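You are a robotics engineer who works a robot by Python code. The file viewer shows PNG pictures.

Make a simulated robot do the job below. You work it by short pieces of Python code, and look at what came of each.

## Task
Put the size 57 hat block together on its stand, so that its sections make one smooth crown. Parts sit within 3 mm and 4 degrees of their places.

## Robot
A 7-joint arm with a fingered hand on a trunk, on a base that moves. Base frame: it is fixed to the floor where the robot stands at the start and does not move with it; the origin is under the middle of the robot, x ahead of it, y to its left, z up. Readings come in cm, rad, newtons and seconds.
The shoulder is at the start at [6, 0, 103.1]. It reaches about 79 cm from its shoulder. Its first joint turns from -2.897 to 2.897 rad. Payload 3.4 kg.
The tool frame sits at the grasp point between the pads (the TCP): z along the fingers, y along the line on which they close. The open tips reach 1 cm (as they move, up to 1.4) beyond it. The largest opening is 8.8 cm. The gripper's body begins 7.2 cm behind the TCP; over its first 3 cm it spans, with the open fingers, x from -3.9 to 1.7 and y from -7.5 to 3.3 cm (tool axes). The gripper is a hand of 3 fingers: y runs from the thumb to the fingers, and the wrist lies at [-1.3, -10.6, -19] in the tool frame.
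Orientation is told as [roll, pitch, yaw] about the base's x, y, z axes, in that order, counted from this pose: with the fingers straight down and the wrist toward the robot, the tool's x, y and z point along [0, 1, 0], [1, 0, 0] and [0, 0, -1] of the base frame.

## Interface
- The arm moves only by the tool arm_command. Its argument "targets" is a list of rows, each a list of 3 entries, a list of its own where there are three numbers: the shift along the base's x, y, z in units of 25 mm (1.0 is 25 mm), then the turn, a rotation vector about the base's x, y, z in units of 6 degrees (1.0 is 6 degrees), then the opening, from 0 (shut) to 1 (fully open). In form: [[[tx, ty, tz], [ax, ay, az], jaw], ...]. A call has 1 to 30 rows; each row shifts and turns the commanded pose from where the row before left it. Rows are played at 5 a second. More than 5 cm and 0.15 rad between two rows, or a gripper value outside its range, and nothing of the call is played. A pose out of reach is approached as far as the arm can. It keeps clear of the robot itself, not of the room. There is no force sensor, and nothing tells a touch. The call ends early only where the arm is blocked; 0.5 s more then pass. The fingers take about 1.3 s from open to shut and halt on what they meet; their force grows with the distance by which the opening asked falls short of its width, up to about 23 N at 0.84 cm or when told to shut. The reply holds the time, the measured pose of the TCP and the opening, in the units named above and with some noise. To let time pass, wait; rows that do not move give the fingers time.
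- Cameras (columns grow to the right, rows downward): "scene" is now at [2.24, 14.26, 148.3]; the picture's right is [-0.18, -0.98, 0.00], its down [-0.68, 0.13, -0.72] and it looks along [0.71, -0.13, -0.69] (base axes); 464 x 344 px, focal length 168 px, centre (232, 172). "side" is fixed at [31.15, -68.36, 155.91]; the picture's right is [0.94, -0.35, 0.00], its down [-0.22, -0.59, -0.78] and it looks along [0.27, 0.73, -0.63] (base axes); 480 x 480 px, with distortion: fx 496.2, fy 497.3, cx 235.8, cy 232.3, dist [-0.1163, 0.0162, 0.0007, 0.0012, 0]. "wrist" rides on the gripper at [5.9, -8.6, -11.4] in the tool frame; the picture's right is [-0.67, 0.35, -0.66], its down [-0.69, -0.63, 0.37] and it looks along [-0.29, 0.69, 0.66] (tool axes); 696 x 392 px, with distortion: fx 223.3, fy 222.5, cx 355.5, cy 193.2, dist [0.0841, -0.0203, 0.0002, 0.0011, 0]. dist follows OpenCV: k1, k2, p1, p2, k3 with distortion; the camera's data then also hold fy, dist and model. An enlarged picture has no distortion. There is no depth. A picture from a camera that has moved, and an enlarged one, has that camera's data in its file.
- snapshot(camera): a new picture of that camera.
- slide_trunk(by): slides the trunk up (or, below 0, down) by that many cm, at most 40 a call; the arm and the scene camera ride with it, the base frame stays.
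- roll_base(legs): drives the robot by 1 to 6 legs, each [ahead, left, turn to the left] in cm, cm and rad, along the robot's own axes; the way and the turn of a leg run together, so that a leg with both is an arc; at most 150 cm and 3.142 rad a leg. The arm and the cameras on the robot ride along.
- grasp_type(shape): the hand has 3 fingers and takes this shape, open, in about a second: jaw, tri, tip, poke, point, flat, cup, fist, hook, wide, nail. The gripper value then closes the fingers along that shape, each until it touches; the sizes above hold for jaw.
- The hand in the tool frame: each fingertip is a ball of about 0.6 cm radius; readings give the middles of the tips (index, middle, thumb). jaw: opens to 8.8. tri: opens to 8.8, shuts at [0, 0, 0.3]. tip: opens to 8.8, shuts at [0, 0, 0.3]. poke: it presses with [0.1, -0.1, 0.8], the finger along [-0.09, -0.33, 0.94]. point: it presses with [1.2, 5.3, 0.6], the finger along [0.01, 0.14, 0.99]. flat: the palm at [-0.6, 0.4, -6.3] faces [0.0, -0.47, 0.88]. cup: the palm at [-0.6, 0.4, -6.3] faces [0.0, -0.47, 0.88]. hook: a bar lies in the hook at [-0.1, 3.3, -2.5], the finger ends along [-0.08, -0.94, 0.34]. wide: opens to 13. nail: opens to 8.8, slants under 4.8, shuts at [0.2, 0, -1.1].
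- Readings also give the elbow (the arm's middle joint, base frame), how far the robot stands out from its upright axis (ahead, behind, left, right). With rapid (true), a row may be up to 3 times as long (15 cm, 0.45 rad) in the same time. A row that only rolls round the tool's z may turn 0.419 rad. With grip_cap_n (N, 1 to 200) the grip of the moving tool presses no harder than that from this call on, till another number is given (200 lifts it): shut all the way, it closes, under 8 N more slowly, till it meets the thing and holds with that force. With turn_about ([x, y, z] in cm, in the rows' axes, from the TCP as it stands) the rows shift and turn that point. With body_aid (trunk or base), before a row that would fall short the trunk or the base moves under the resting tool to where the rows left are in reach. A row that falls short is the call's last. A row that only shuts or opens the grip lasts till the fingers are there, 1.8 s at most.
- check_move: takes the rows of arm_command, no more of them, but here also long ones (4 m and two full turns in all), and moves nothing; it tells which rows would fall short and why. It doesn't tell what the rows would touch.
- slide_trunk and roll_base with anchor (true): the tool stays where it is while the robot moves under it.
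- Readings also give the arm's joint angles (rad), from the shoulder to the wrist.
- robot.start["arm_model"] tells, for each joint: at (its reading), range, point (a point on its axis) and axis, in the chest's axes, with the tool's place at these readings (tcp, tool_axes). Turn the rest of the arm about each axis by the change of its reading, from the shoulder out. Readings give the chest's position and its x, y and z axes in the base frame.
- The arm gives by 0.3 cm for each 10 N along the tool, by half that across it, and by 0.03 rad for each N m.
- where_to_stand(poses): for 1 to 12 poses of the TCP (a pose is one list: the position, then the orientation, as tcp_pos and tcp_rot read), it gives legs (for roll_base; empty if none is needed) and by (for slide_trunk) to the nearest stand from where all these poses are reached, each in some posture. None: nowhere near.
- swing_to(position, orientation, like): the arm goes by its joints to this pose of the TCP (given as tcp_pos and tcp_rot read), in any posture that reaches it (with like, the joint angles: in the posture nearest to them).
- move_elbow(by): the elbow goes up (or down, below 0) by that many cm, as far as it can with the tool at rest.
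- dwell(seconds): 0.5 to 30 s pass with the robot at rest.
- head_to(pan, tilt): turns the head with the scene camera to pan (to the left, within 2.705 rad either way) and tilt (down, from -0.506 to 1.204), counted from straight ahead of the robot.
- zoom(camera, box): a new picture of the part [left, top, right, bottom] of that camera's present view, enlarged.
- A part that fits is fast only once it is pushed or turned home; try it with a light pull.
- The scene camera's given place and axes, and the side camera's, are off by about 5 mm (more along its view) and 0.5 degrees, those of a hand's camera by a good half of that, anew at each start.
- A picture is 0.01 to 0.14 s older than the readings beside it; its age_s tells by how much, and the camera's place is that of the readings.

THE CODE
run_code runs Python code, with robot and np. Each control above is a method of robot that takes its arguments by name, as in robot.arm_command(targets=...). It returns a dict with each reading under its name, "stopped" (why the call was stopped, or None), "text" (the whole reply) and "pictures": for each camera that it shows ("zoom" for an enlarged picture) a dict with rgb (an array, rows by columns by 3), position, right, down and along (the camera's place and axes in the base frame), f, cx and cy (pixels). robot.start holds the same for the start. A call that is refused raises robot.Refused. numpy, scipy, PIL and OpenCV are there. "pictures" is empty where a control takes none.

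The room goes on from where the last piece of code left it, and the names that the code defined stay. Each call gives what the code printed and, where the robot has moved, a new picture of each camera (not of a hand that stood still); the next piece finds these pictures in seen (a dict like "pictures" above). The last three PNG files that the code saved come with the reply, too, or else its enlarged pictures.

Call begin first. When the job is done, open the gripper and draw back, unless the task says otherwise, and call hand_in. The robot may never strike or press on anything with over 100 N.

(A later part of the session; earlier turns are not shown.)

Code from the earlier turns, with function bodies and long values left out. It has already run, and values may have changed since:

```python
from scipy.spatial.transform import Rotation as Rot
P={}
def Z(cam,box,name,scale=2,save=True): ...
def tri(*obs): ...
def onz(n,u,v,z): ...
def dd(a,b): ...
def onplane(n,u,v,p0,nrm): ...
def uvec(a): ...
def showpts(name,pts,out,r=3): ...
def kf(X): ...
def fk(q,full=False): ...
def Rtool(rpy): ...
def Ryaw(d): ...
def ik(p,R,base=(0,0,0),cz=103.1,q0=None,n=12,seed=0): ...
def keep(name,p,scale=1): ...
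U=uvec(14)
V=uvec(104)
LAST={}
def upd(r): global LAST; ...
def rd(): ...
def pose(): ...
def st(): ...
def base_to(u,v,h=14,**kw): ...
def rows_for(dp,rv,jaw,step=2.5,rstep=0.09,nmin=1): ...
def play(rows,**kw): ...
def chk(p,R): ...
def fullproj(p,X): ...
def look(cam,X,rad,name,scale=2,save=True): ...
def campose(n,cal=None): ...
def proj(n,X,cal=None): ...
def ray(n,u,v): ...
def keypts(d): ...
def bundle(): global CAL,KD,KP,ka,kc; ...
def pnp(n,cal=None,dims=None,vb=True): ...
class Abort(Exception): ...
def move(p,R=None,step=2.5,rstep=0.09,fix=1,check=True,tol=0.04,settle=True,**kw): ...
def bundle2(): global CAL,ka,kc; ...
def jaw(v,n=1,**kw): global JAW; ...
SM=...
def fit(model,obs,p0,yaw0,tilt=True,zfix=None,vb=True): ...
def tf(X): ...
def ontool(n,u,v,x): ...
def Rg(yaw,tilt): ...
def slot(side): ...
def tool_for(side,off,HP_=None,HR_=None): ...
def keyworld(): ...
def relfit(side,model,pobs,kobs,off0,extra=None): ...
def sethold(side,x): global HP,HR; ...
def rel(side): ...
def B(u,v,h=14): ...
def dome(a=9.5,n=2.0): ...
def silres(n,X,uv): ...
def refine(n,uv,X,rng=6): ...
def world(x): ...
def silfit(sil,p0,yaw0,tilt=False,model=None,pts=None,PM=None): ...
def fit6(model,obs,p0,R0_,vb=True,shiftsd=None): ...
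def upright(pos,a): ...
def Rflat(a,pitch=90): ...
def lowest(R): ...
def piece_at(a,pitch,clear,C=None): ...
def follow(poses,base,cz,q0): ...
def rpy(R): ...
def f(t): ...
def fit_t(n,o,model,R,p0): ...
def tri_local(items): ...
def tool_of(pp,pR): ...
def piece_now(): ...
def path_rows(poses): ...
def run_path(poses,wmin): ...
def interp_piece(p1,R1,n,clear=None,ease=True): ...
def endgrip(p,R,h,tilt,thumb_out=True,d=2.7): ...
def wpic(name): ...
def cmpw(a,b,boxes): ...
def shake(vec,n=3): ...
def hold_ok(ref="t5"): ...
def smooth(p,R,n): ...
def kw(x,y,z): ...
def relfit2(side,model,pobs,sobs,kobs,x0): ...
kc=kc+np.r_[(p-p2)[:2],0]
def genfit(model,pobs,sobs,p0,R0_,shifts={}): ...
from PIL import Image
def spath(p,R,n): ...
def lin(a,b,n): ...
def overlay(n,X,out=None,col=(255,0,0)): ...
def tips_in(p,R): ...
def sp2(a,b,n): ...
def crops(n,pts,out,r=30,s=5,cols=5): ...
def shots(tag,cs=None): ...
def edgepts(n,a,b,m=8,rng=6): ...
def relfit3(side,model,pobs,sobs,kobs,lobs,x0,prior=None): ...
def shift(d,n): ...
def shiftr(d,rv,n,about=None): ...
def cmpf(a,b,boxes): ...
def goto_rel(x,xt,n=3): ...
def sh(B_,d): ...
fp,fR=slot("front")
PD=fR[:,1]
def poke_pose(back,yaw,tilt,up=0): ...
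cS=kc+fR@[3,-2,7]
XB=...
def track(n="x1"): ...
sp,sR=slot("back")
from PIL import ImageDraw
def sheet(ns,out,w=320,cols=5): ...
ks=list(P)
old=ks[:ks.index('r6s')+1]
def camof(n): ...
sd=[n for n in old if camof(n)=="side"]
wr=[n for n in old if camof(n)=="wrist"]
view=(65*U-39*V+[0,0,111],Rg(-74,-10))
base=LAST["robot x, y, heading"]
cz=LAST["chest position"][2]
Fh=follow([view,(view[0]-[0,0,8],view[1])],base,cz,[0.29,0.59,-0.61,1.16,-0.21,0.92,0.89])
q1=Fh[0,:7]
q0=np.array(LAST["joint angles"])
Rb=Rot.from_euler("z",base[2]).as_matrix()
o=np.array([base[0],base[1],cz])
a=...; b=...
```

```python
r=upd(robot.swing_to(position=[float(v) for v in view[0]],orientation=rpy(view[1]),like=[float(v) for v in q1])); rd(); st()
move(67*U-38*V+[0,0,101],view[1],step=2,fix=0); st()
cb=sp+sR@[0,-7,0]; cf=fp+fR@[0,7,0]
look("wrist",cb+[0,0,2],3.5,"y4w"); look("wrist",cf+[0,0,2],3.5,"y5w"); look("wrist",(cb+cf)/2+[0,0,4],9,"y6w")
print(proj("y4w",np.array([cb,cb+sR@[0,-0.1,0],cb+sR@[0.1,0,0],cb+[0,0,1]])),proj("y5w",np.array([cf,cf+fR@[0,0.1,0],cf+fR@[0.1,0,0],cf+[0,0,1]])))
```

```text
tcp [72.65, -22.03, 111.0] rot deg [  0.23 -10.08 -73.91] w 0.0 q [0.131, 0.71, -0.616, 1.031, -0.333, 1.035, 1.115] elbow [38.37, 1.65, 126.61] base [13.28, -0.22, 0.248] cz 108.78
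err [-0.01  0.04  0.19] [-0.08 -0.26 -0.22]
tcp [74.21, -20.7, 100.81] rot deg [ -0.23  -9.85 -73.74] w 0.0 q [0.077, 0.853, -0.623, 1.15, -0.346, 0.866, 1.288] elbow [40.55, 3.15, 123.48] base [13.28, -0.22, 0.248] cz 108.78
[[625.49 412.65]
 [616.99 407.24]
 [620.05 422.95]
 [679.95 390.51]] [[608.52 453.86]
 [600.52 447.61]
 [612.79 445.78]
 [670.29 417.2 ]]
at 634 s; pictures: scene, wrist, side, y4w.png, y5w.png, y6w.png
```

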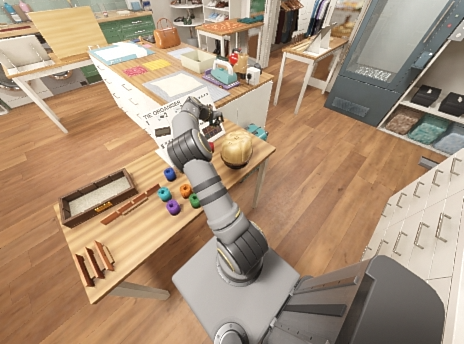

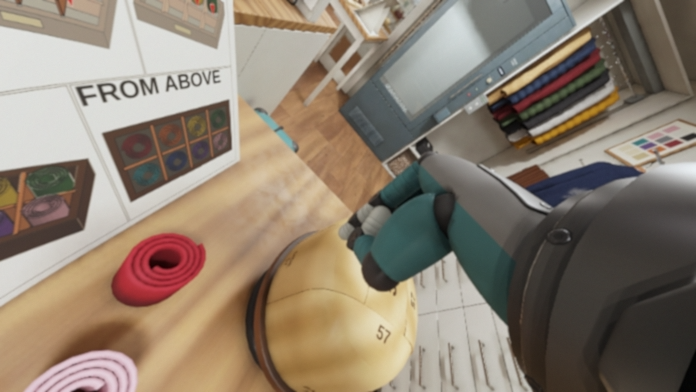

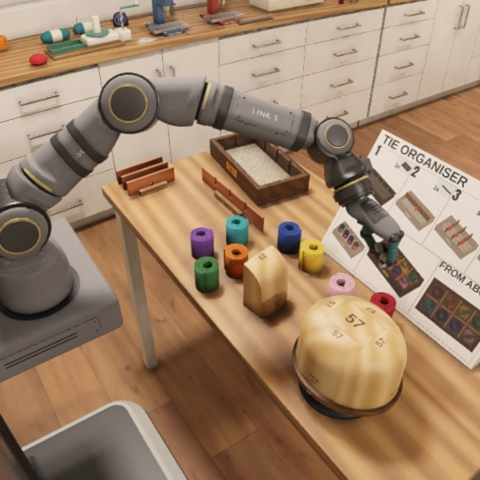

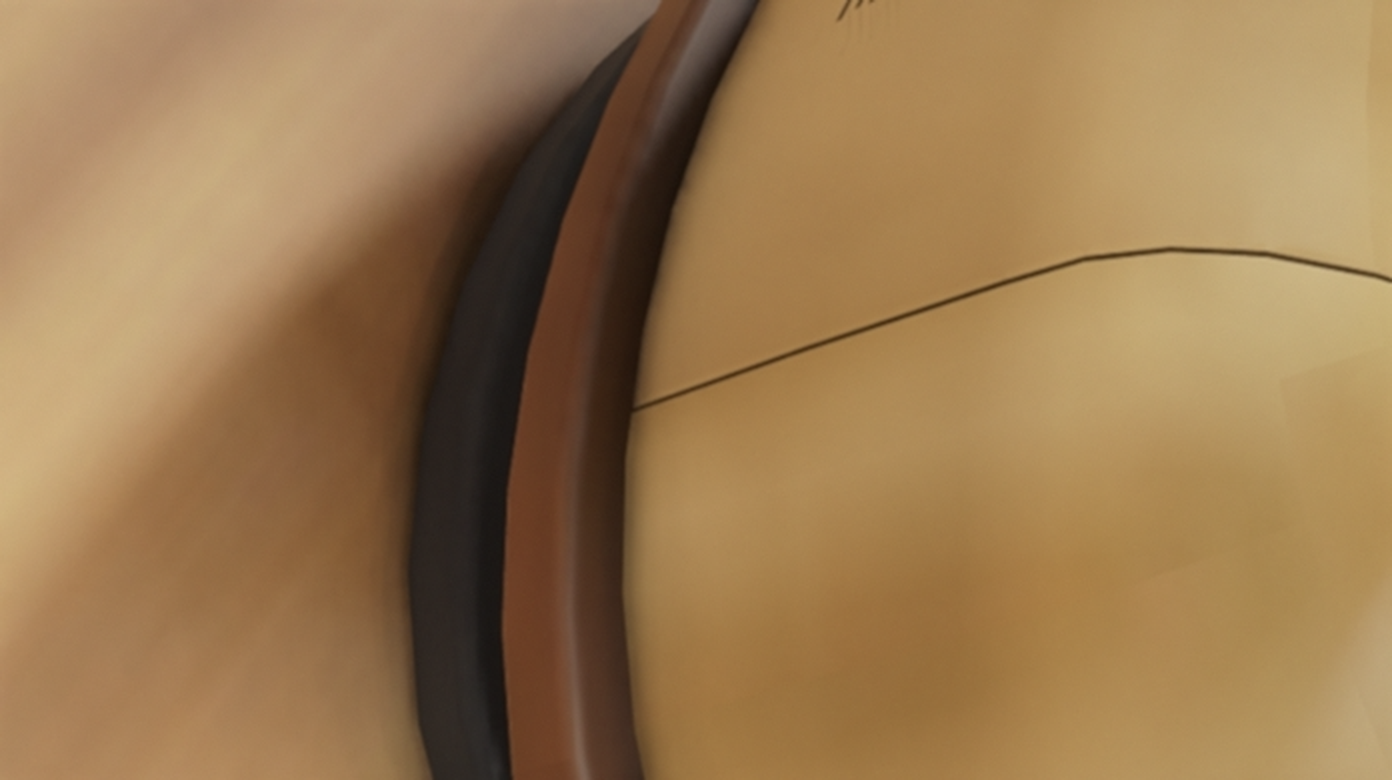

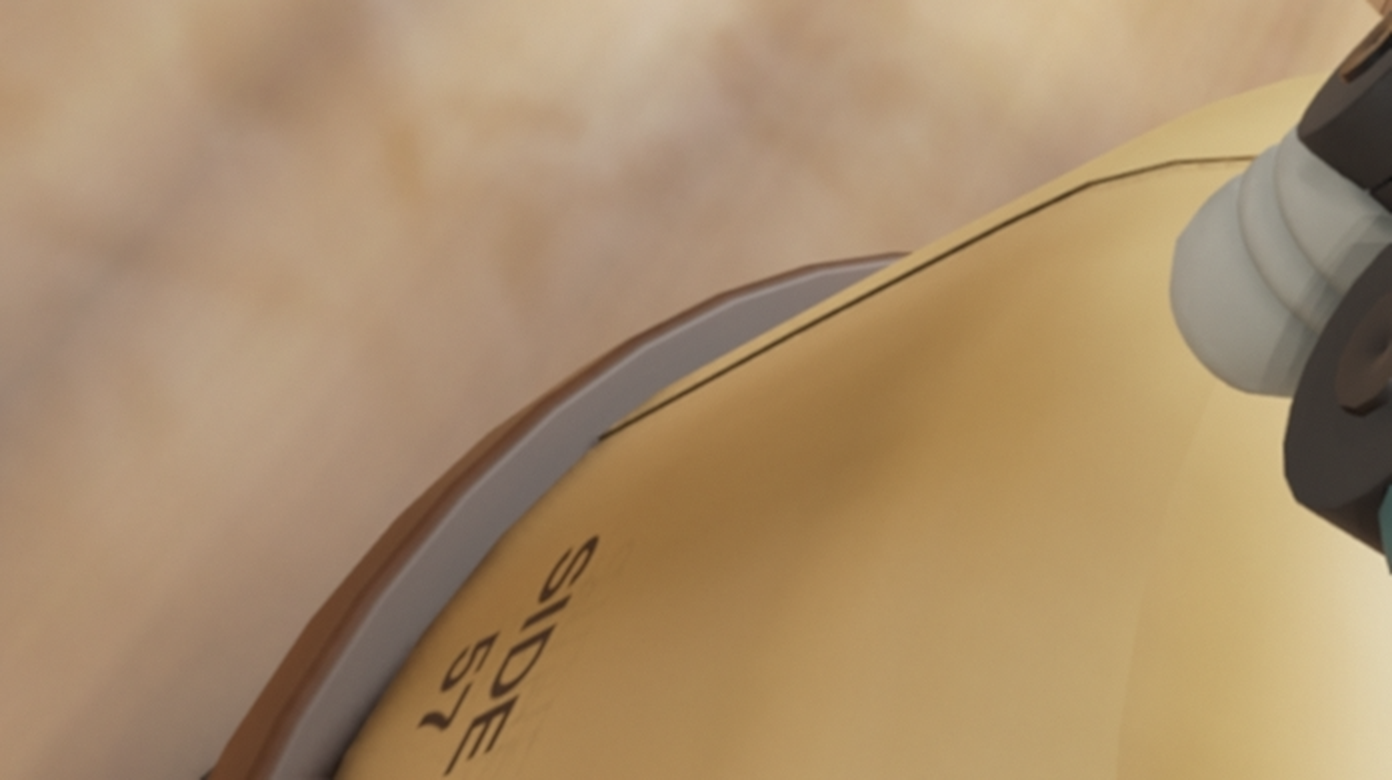

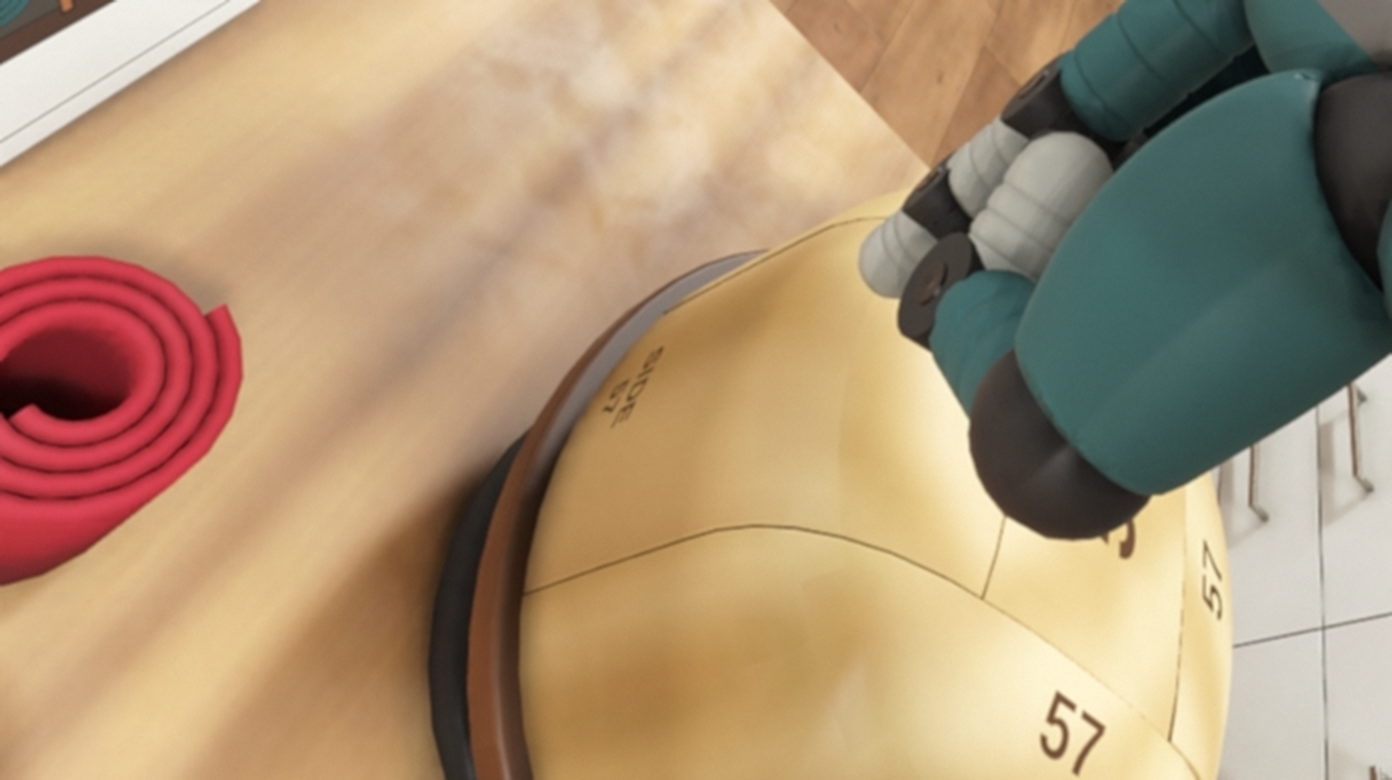

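```python
move(view[0],view[1],step=2.5,fix=0)
base_to(8,-2); rd()
ball=sp+sR@[-1.37,8.13,3.2]
hi=poke_pose(8,10,-40,up=21)
base=LAST["robot x, y, heading"]; cz=LAST["chest position"][2]
Fh=follow(lin(poke_pose(0,10,-40),hi,8),base,cz,[1.28,0.93,0.1,1.65,-1.35,-1.1,0.5]); print(Fh[[0,-1]].round(2))
q1=Fh[-1,:7]; q0=np.array(LAST["joint angles"]); Rb=Rot.from_euler("z",base[2]).as_matrix(); o=np.array([base[0],base[1],cz])
zs=[]
for s in np.linspace(0,1,7):
    a,b,js=fk(q0+(q1-q0)*s,True); w=lambda X:(lambda Y:np.round([Y@U,Y@V,Y[2]],0))(Rb@X+o); print(w(a),w(js[3]),w(js[5])); zs.append(w(a)[2])
assert min(zs)>106
r=upd(robot.swing_to(position=[float(v) for v in hi[0]],orientation=rpy(hi[1]),like=[float(v) for v in q1])); rd(); st()
pre=poke_pose(2,10,-40); mid=poke_pose(6,10,-40,up=4)
run_path(lin(pose(),mid,8)+lin(mid,pre,5),-1)
look("side",cS,9,"x0"); look("wrist",ball,6,"x0w"); look("scene",ball+[0,0,2],8,"x0c")
```

```text
err [ 0.15 -0.07 -0.14] [-0.08 -0.26  0.41]
base u,v,h 8.254458352948683 -1.532454664724458 14.152057539731334
[[ 1.3   0.82  0.08  1.75 -1.38 -1.12  0.56  0.  ]
 [ 1.34  0.34 -0.07  1.81 -1.62 -1.27  1.03  0.  ]]
[ 60. -37. 111.] [ 33.  -6. 127.] [ 59. -24. 128.]
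[ 57. -47. 112.] [ 31.  -9. 128.] [ 53. -31. 126.]
[ 54. -53. 113.] [ 28. -11. 129.] [ 47. -36. 124.]
[ 51. -56. 113.] [ 25. -13. 130.] [ 40. -40. 122.]
[ 49. -54. 112.] [ 22. -14. 131.] [ 33. -42. 121.]
[ 46. -49. 111.] [ 19. -14. 131.] [ 27. -42. 119.]
[ 41. -41. 110.] [ 17. -13. 132.] [ 21. -41. 118.]
tcp [50.0, -29.76, 110.32] rot deg [ -0.29 -39.99  10.14] w 0.0 q [1.302, 0.337, -0.11, 1.812, -1.607, -1.271, 1.03] elbow [19.71, -8.46, 132.24] base [8.39, 0.51, 0.247] cz 108.81
tcp [55.79, -27.71, 89.51] rot deg [  0.34 -40.45   9.8 ] w 0.0 q [1.253, 0.89, 0.003, 1.737, -1.339, -1.185, 0.518] elbow [26.02, -17.06, 122.51] base [8.39, 0.51, 0.247] cz 108.77
at 645 s; pictures: scene, wrist, side, x0.png, x0w.png, x0c.png
```

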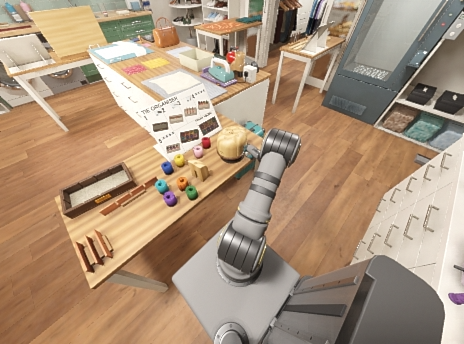

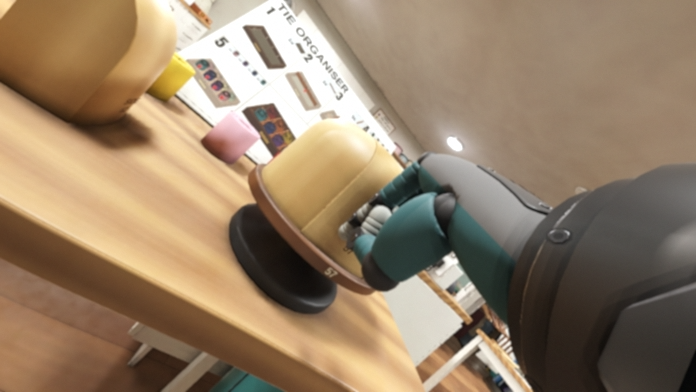

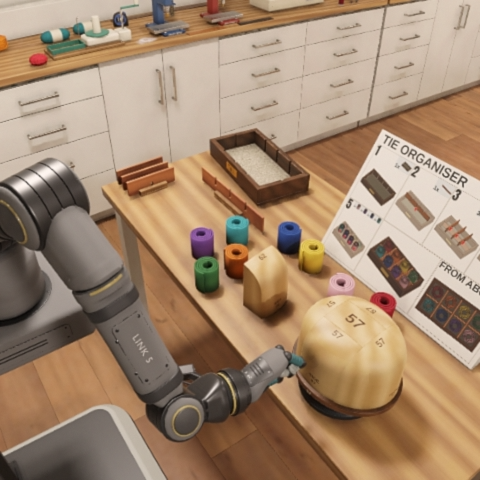

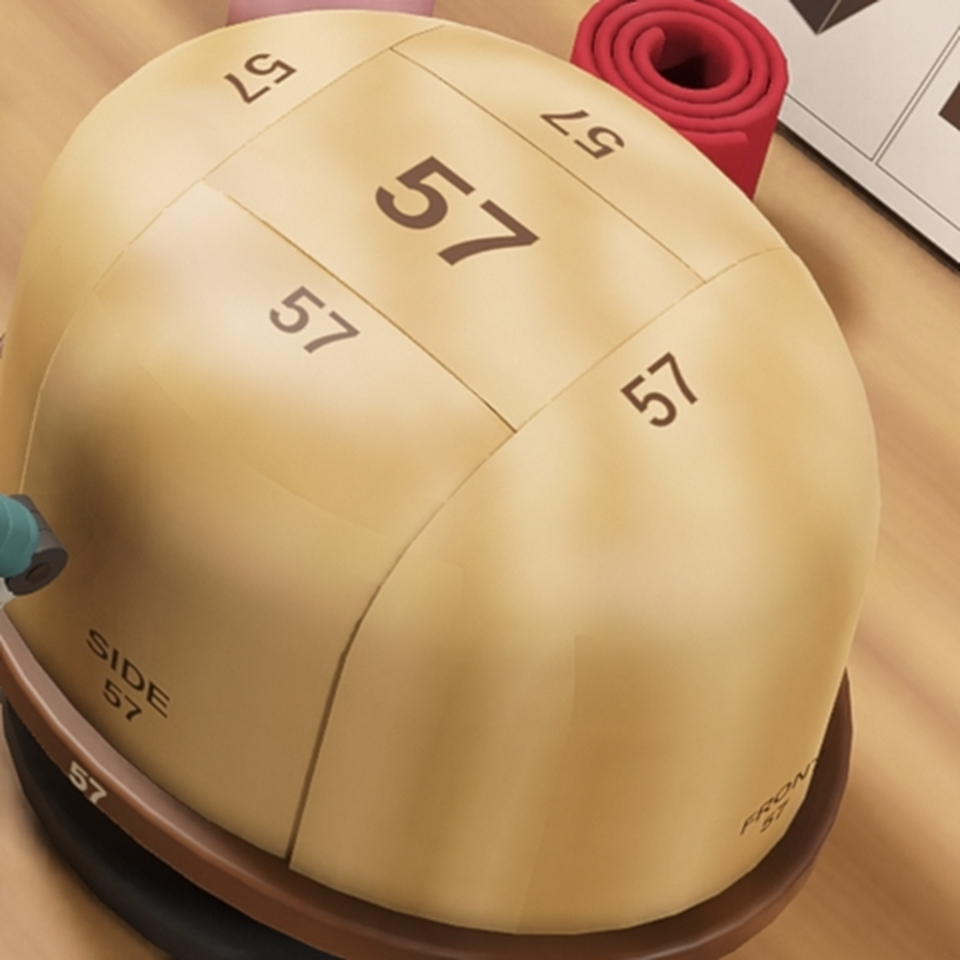

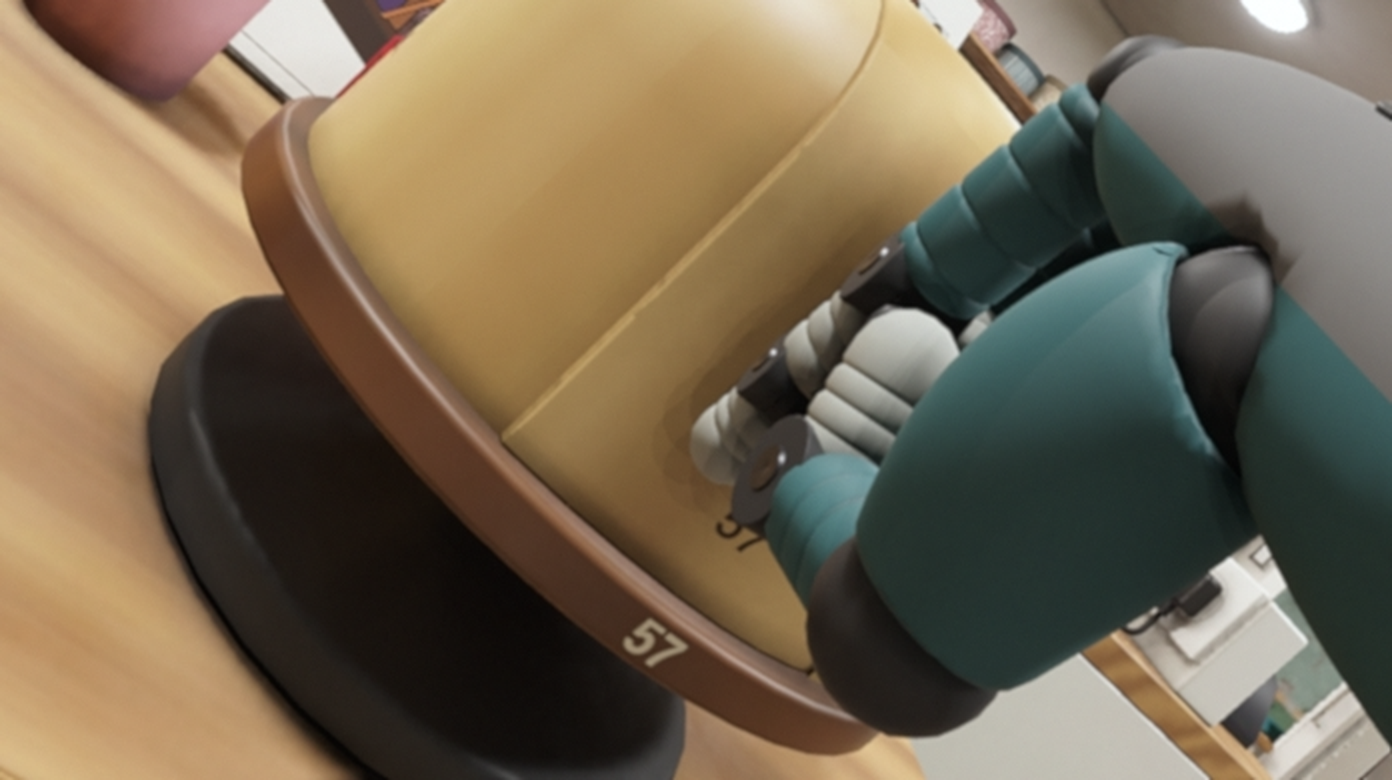

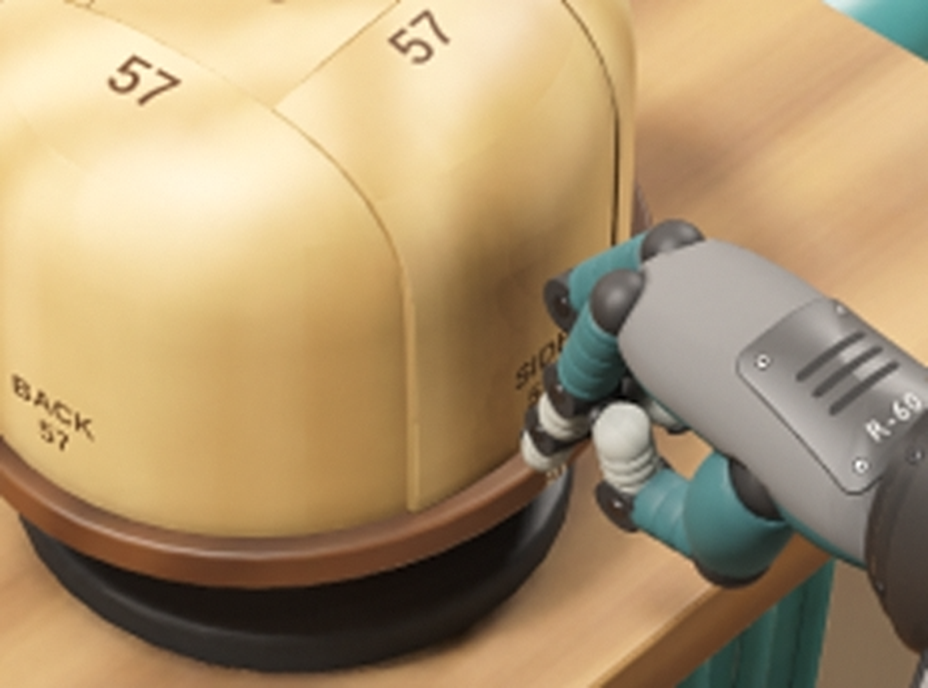

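```python
XB["SIDE"]=(85,622,175,725)
shiftr(PD*1.5,[0,0,0],3); tot=1.5
for k in range(7):
    shiftr(PD*0.15,[0,0,0],1); tot+=0.15; d=track(); print(round(tot,2),{k:v.tolist() for k,v in d.items()},LAST["fingertips"][0])
    if d["near57"][1]>0.12 or np.linalg.norm(d["key"])>0.03: break
look("wrist",ball,6,"x1w"); look("scene",ball+[0,0,2],8,"x1c")
```

```text
1.65 {'key': [0.0, -0.0], 'F57': [0.0, -0.0], 'near57': [0.0, -0.0], 'far57': [-0.01, -0.0], 'back57': [0.0, -0.0], 'FRONT': [0.0, -0.01], 'SIDE': [-0.01, 0.0]} [0.16, -0.06, 0.17]
1.8 {'key': [0.0, -0.0], 'F57': [0.0, -0.0], 'near57': [0.0, -0.0], 'far57': [-0.01, -0.0], 'back57': [0.0, -0.0], 'FRONT': [0.0, -0.01], 'SIDE': [0.01, -0.0]} [0.16, -0.06, 0.17]
1.95 {'key': [0.0, -0.0], 'F57': [0.0, -0.0], 'near57': [0.0, 0.02], 'far57': [-0.01, -0.0], 'back57': [0.0, -0.0], 'FRONT': [0.0, -0.01], 'SIDE': [-0.0, 0.02]} [0.16, -0.06, 0.17]
2.1 {'key': [-0.01, 0.0], 'F57': [0.0, -0.0], 'near57': [0.01, 0.03], 'far57': [-0.01, 0.0], 'back57': [-0.0, 0.01], 'FRONT': [0.0, -0.01], 'SIDE': [-0.0, 0.02]} [0.16, -0.06, 0.17]
2.25 {'key': [0.0, 0.0], 'F57': [0.0, 0.0], 'near57': [0.01, 0.03], 'far57': [-0.01, 0.0], 'back57': [-0.0, 0.01], 'FRONT': [-0.0, 0.01], 'SIDE': [-0.0, 0.02]} [0.24, -0.07, 0.14]
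2.4 {'key': [-0.0, 0.0], 'F57': [-0.0, 0.01], 'near57': [0.01, 0.03], 'far57': [-0.01, 0.0], 'back57': [-0.0, 0.01], 'FRONT': [-0.0, 0.01], 'SIDE': [-0.01, 0.03]} [0.24, -0.07, 0.14]
2.55 {'key': [-0.0, 0.01], 'F57': [-0.0, 0.01], 'near57': [0.01, 0.03], 'far57': [0.0, 0.01], 'back57': [0.0, 0.01], 'FRONT': [-0.0, 0.01], 'SIDE': [-0.01, 0.03]} [0.24, -0.07, 0.14]
at 655 s; pictures: scene, wrist, side, x1.png, x1w.png, x1c.png
```

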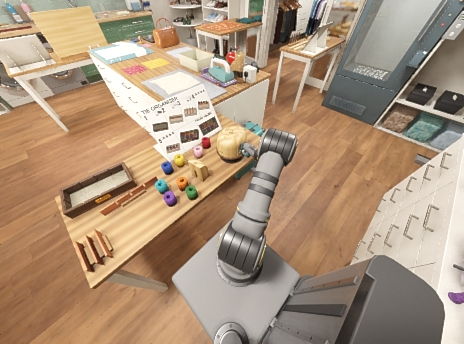

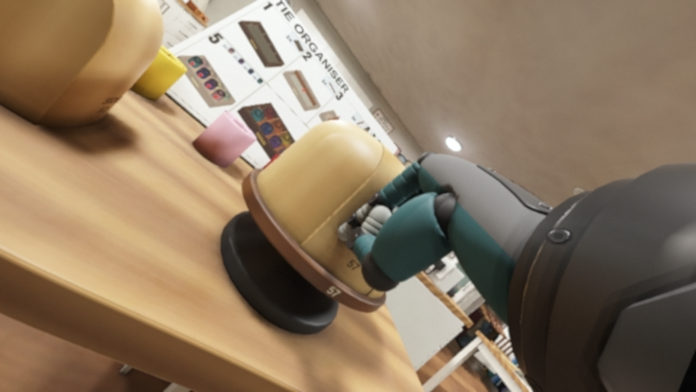

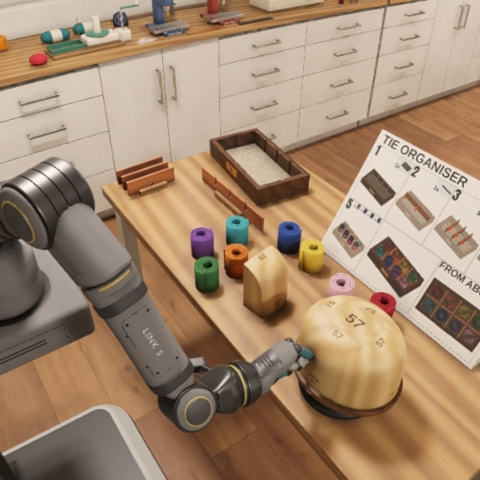

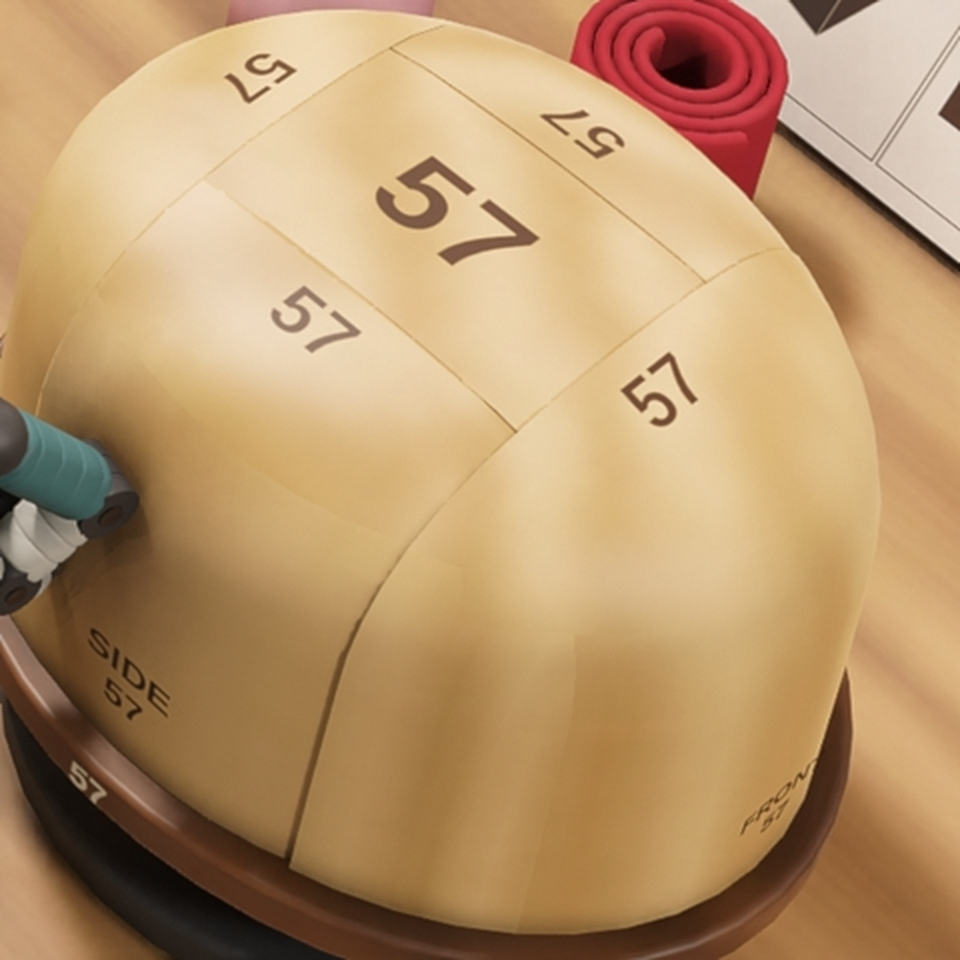

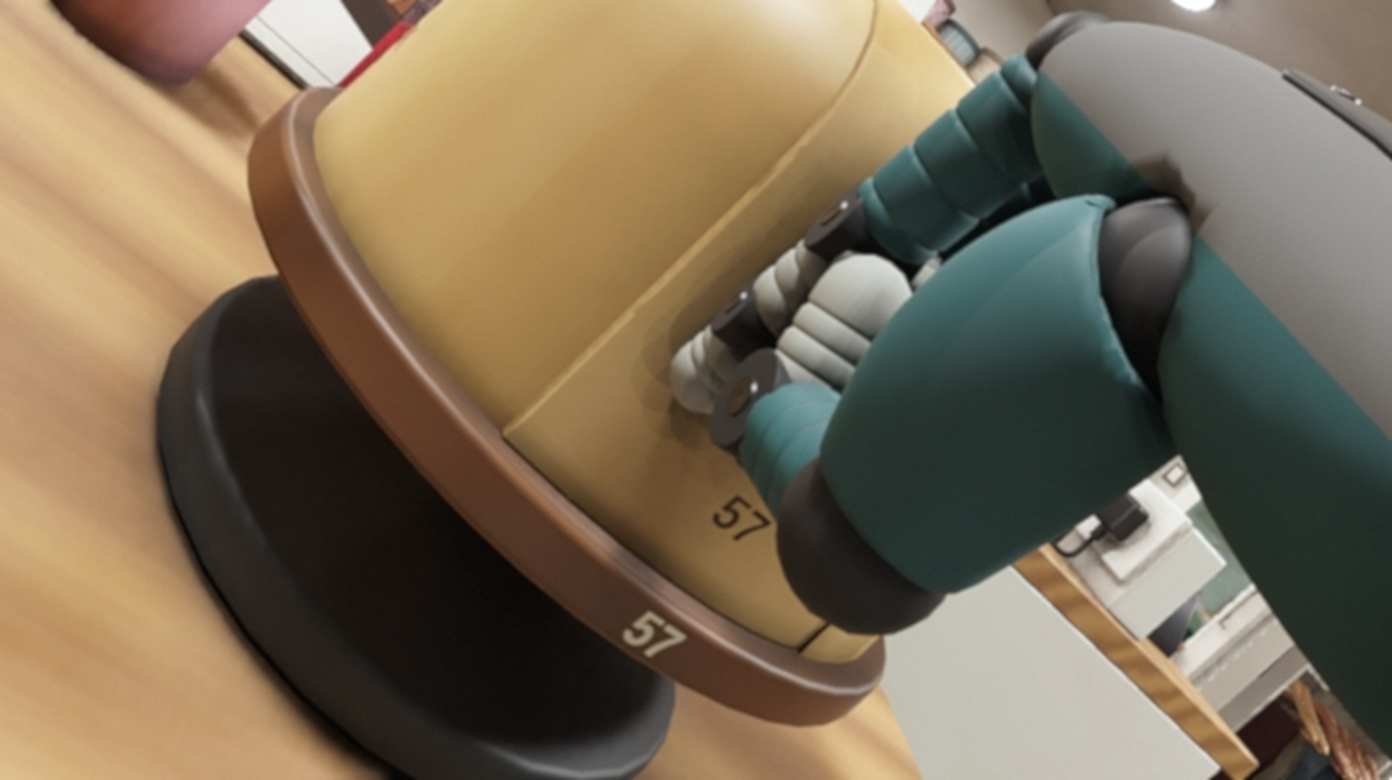

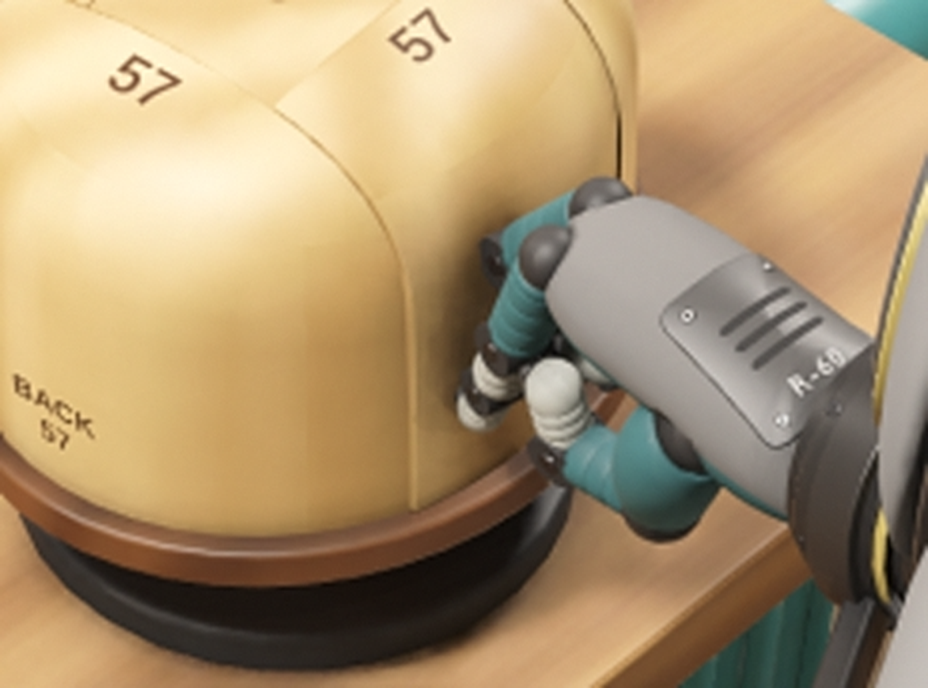

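```python
shiftr(-PD*1.5,[0,0,0],3); shiftr(-PD*5,[0,0,0],4); shiftr([0,0,16],[0,0,0],7)
base_to(2,6); rd()
r=upd(robot.grasp_type(shape="jaw")); jaw(1.0); st()
robot.dwell(seconds=2); rd()
print({k:v.tolist() for k,v in track("x2").items()})
a=robot.start["pictures"]["side"]["rgb"]; b=robot.snapshot(camera="side")["pictures"]["side"]["rgb"]
Image.fromarray(np.hstack([a,b])).resize((1920,960),Image.LANCZOS).save("cmp.png")
look("side",kc+[0,0,4],12,"fin_s"); look("scene",kc+[0,0,4],12,"fin_c")
```

```text
base u,v,h 1.8225325613450154 5.945702234626047 14.03746598070517
jaw 1.0 w 8.71 [[0.47, 4.9, 0.3], [-0.84, 5.01, 0.25], [0.1, -4.98, 0.07]]
tcp [44.19, -23.19, 105.61] rot deg [  0.4  -39.88   9.51] w 8.71 q [1.253, 0.44, -0.101, 1.84, -1.524, -1.225, 0.902] elbow [13.28, -4.52, 130.94] base [0.34, 6.2, 0.245] cz 108.76
{'key': [-0.0, 0.01], 'F57': [-0.0, 0.01], 'near57': [0.01, 0.03], 'far57': [-0.0, 0.01], 'back57': [0.0, 0.01], 'FRONT': [-0.0, 0.01], 'SIDE': [-0.0, 0.03]}
at 667 s; pictures: scene, wrist, side, cmp.png, fin_s.png, fin_c.png
```

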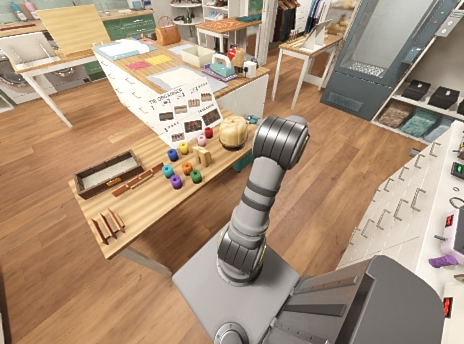

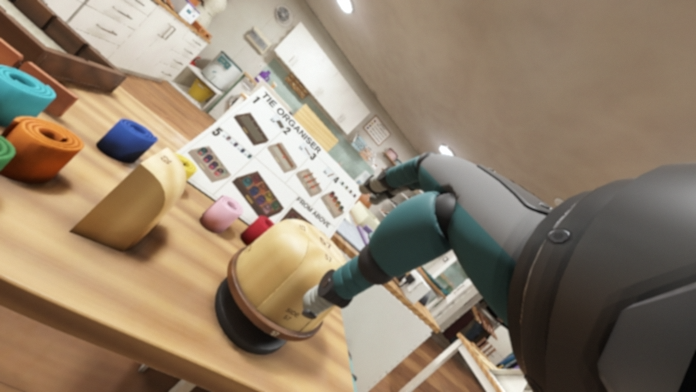

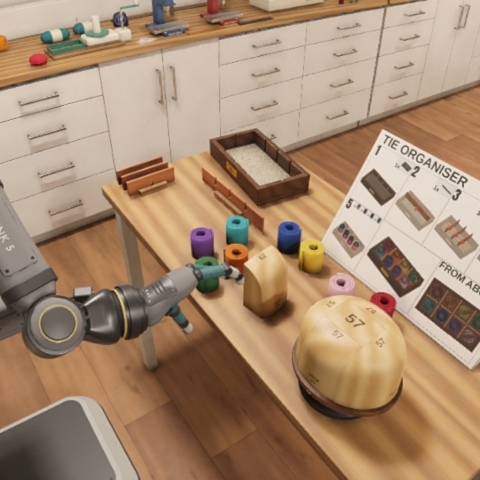

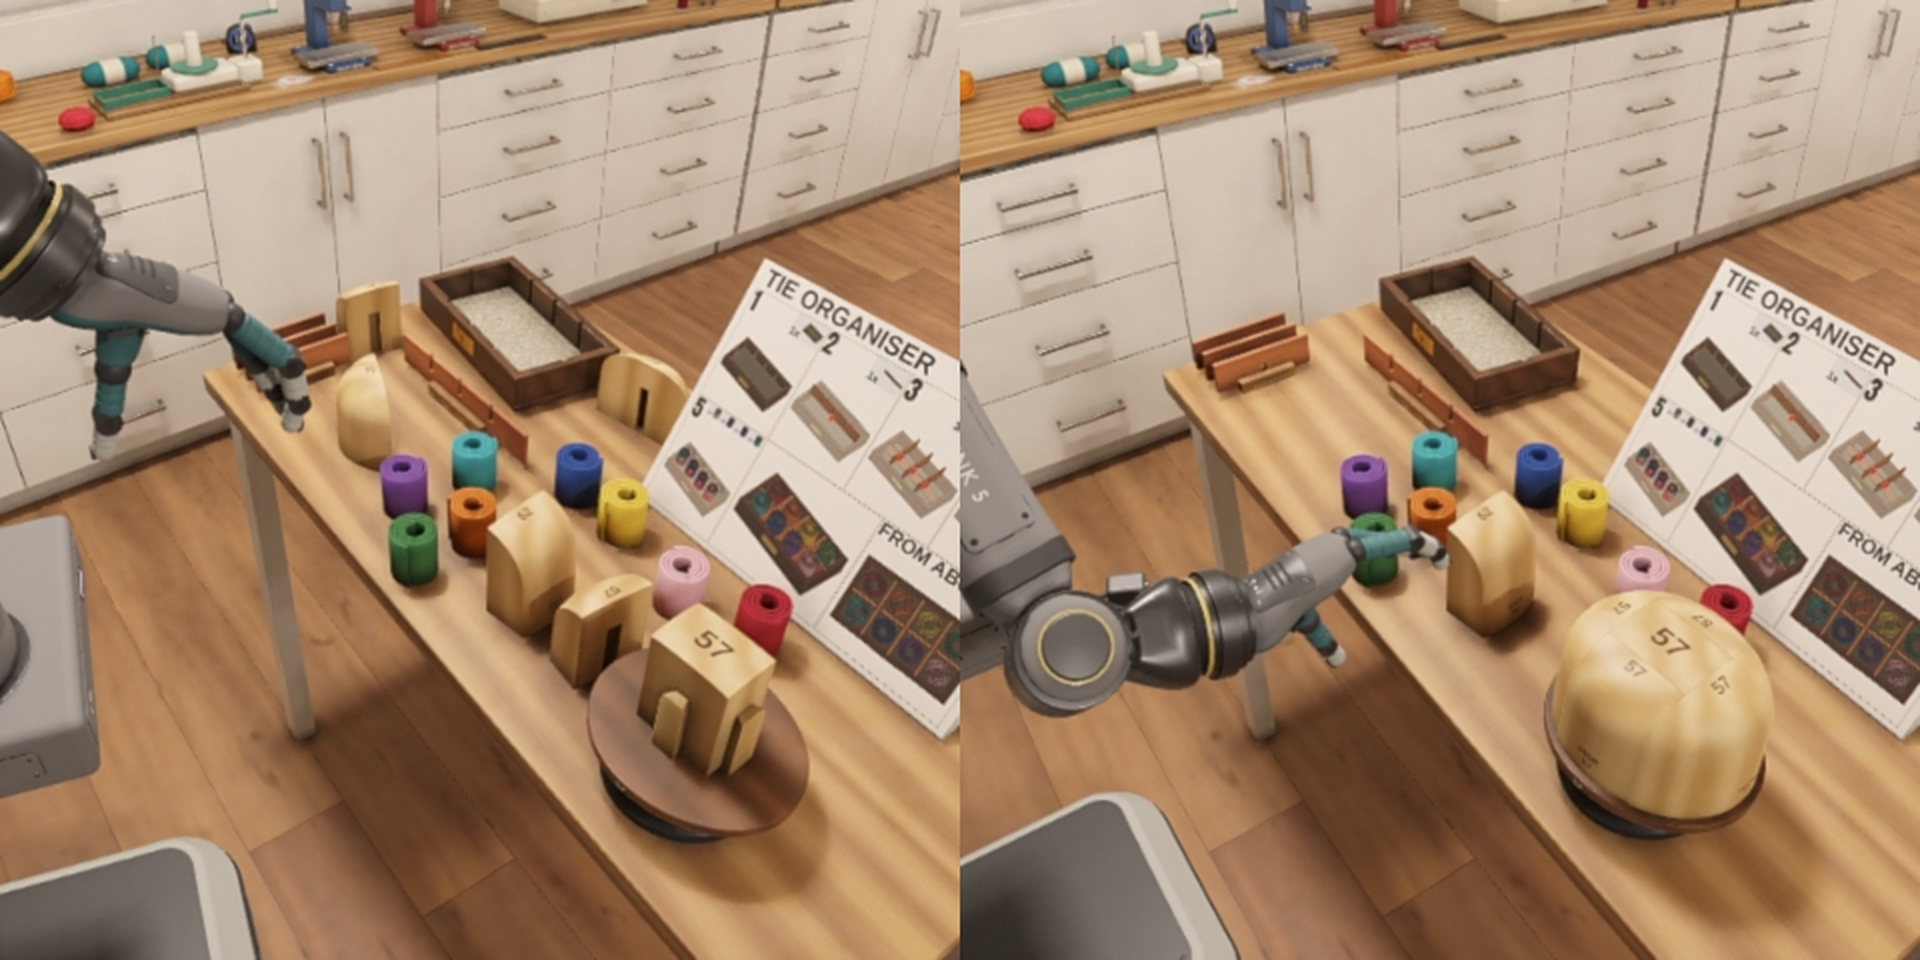

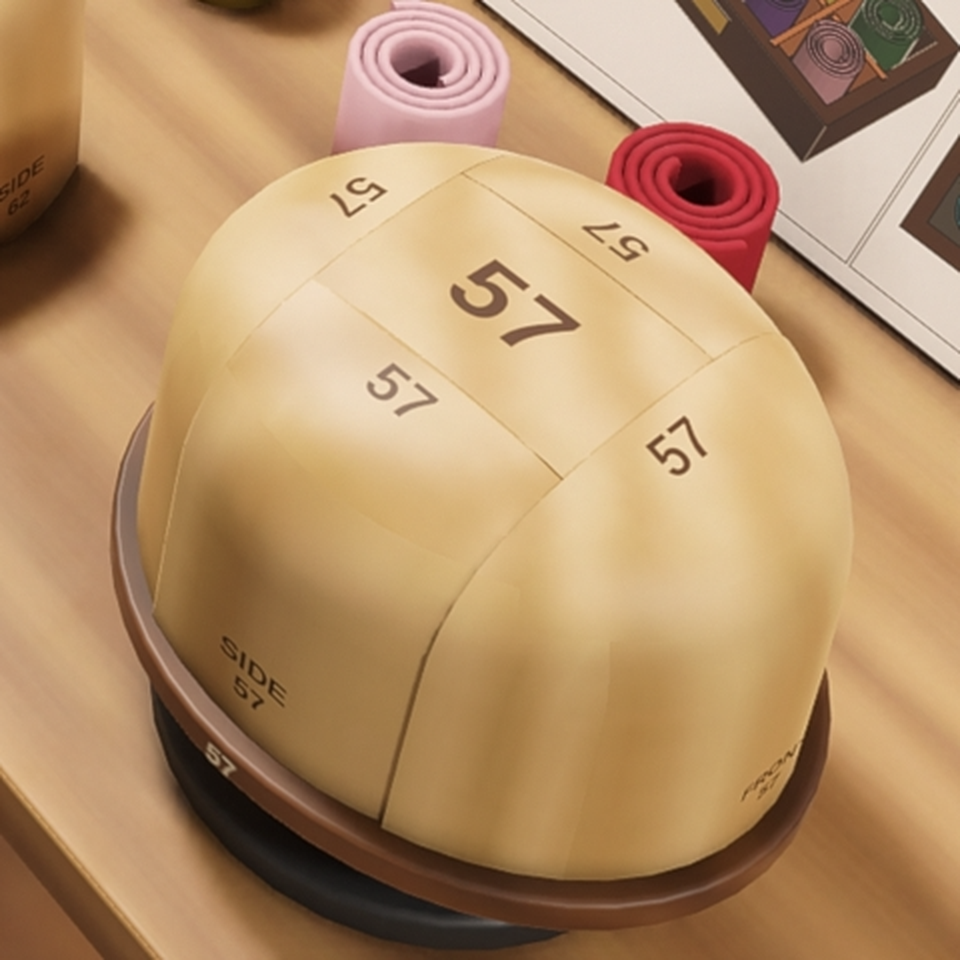

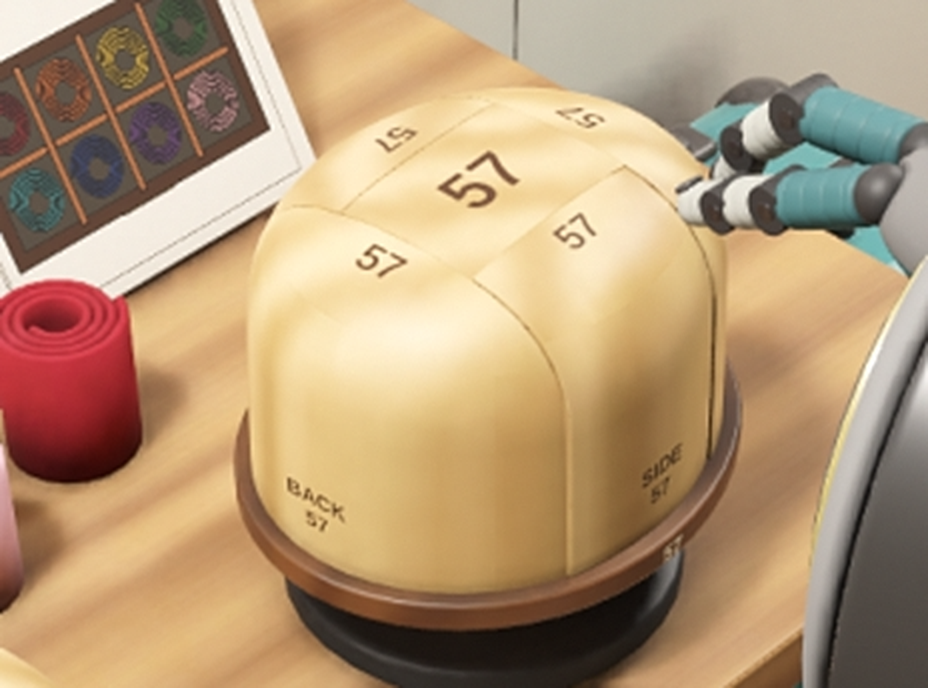

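Request:
hand_in()

```text
Handed in.
```

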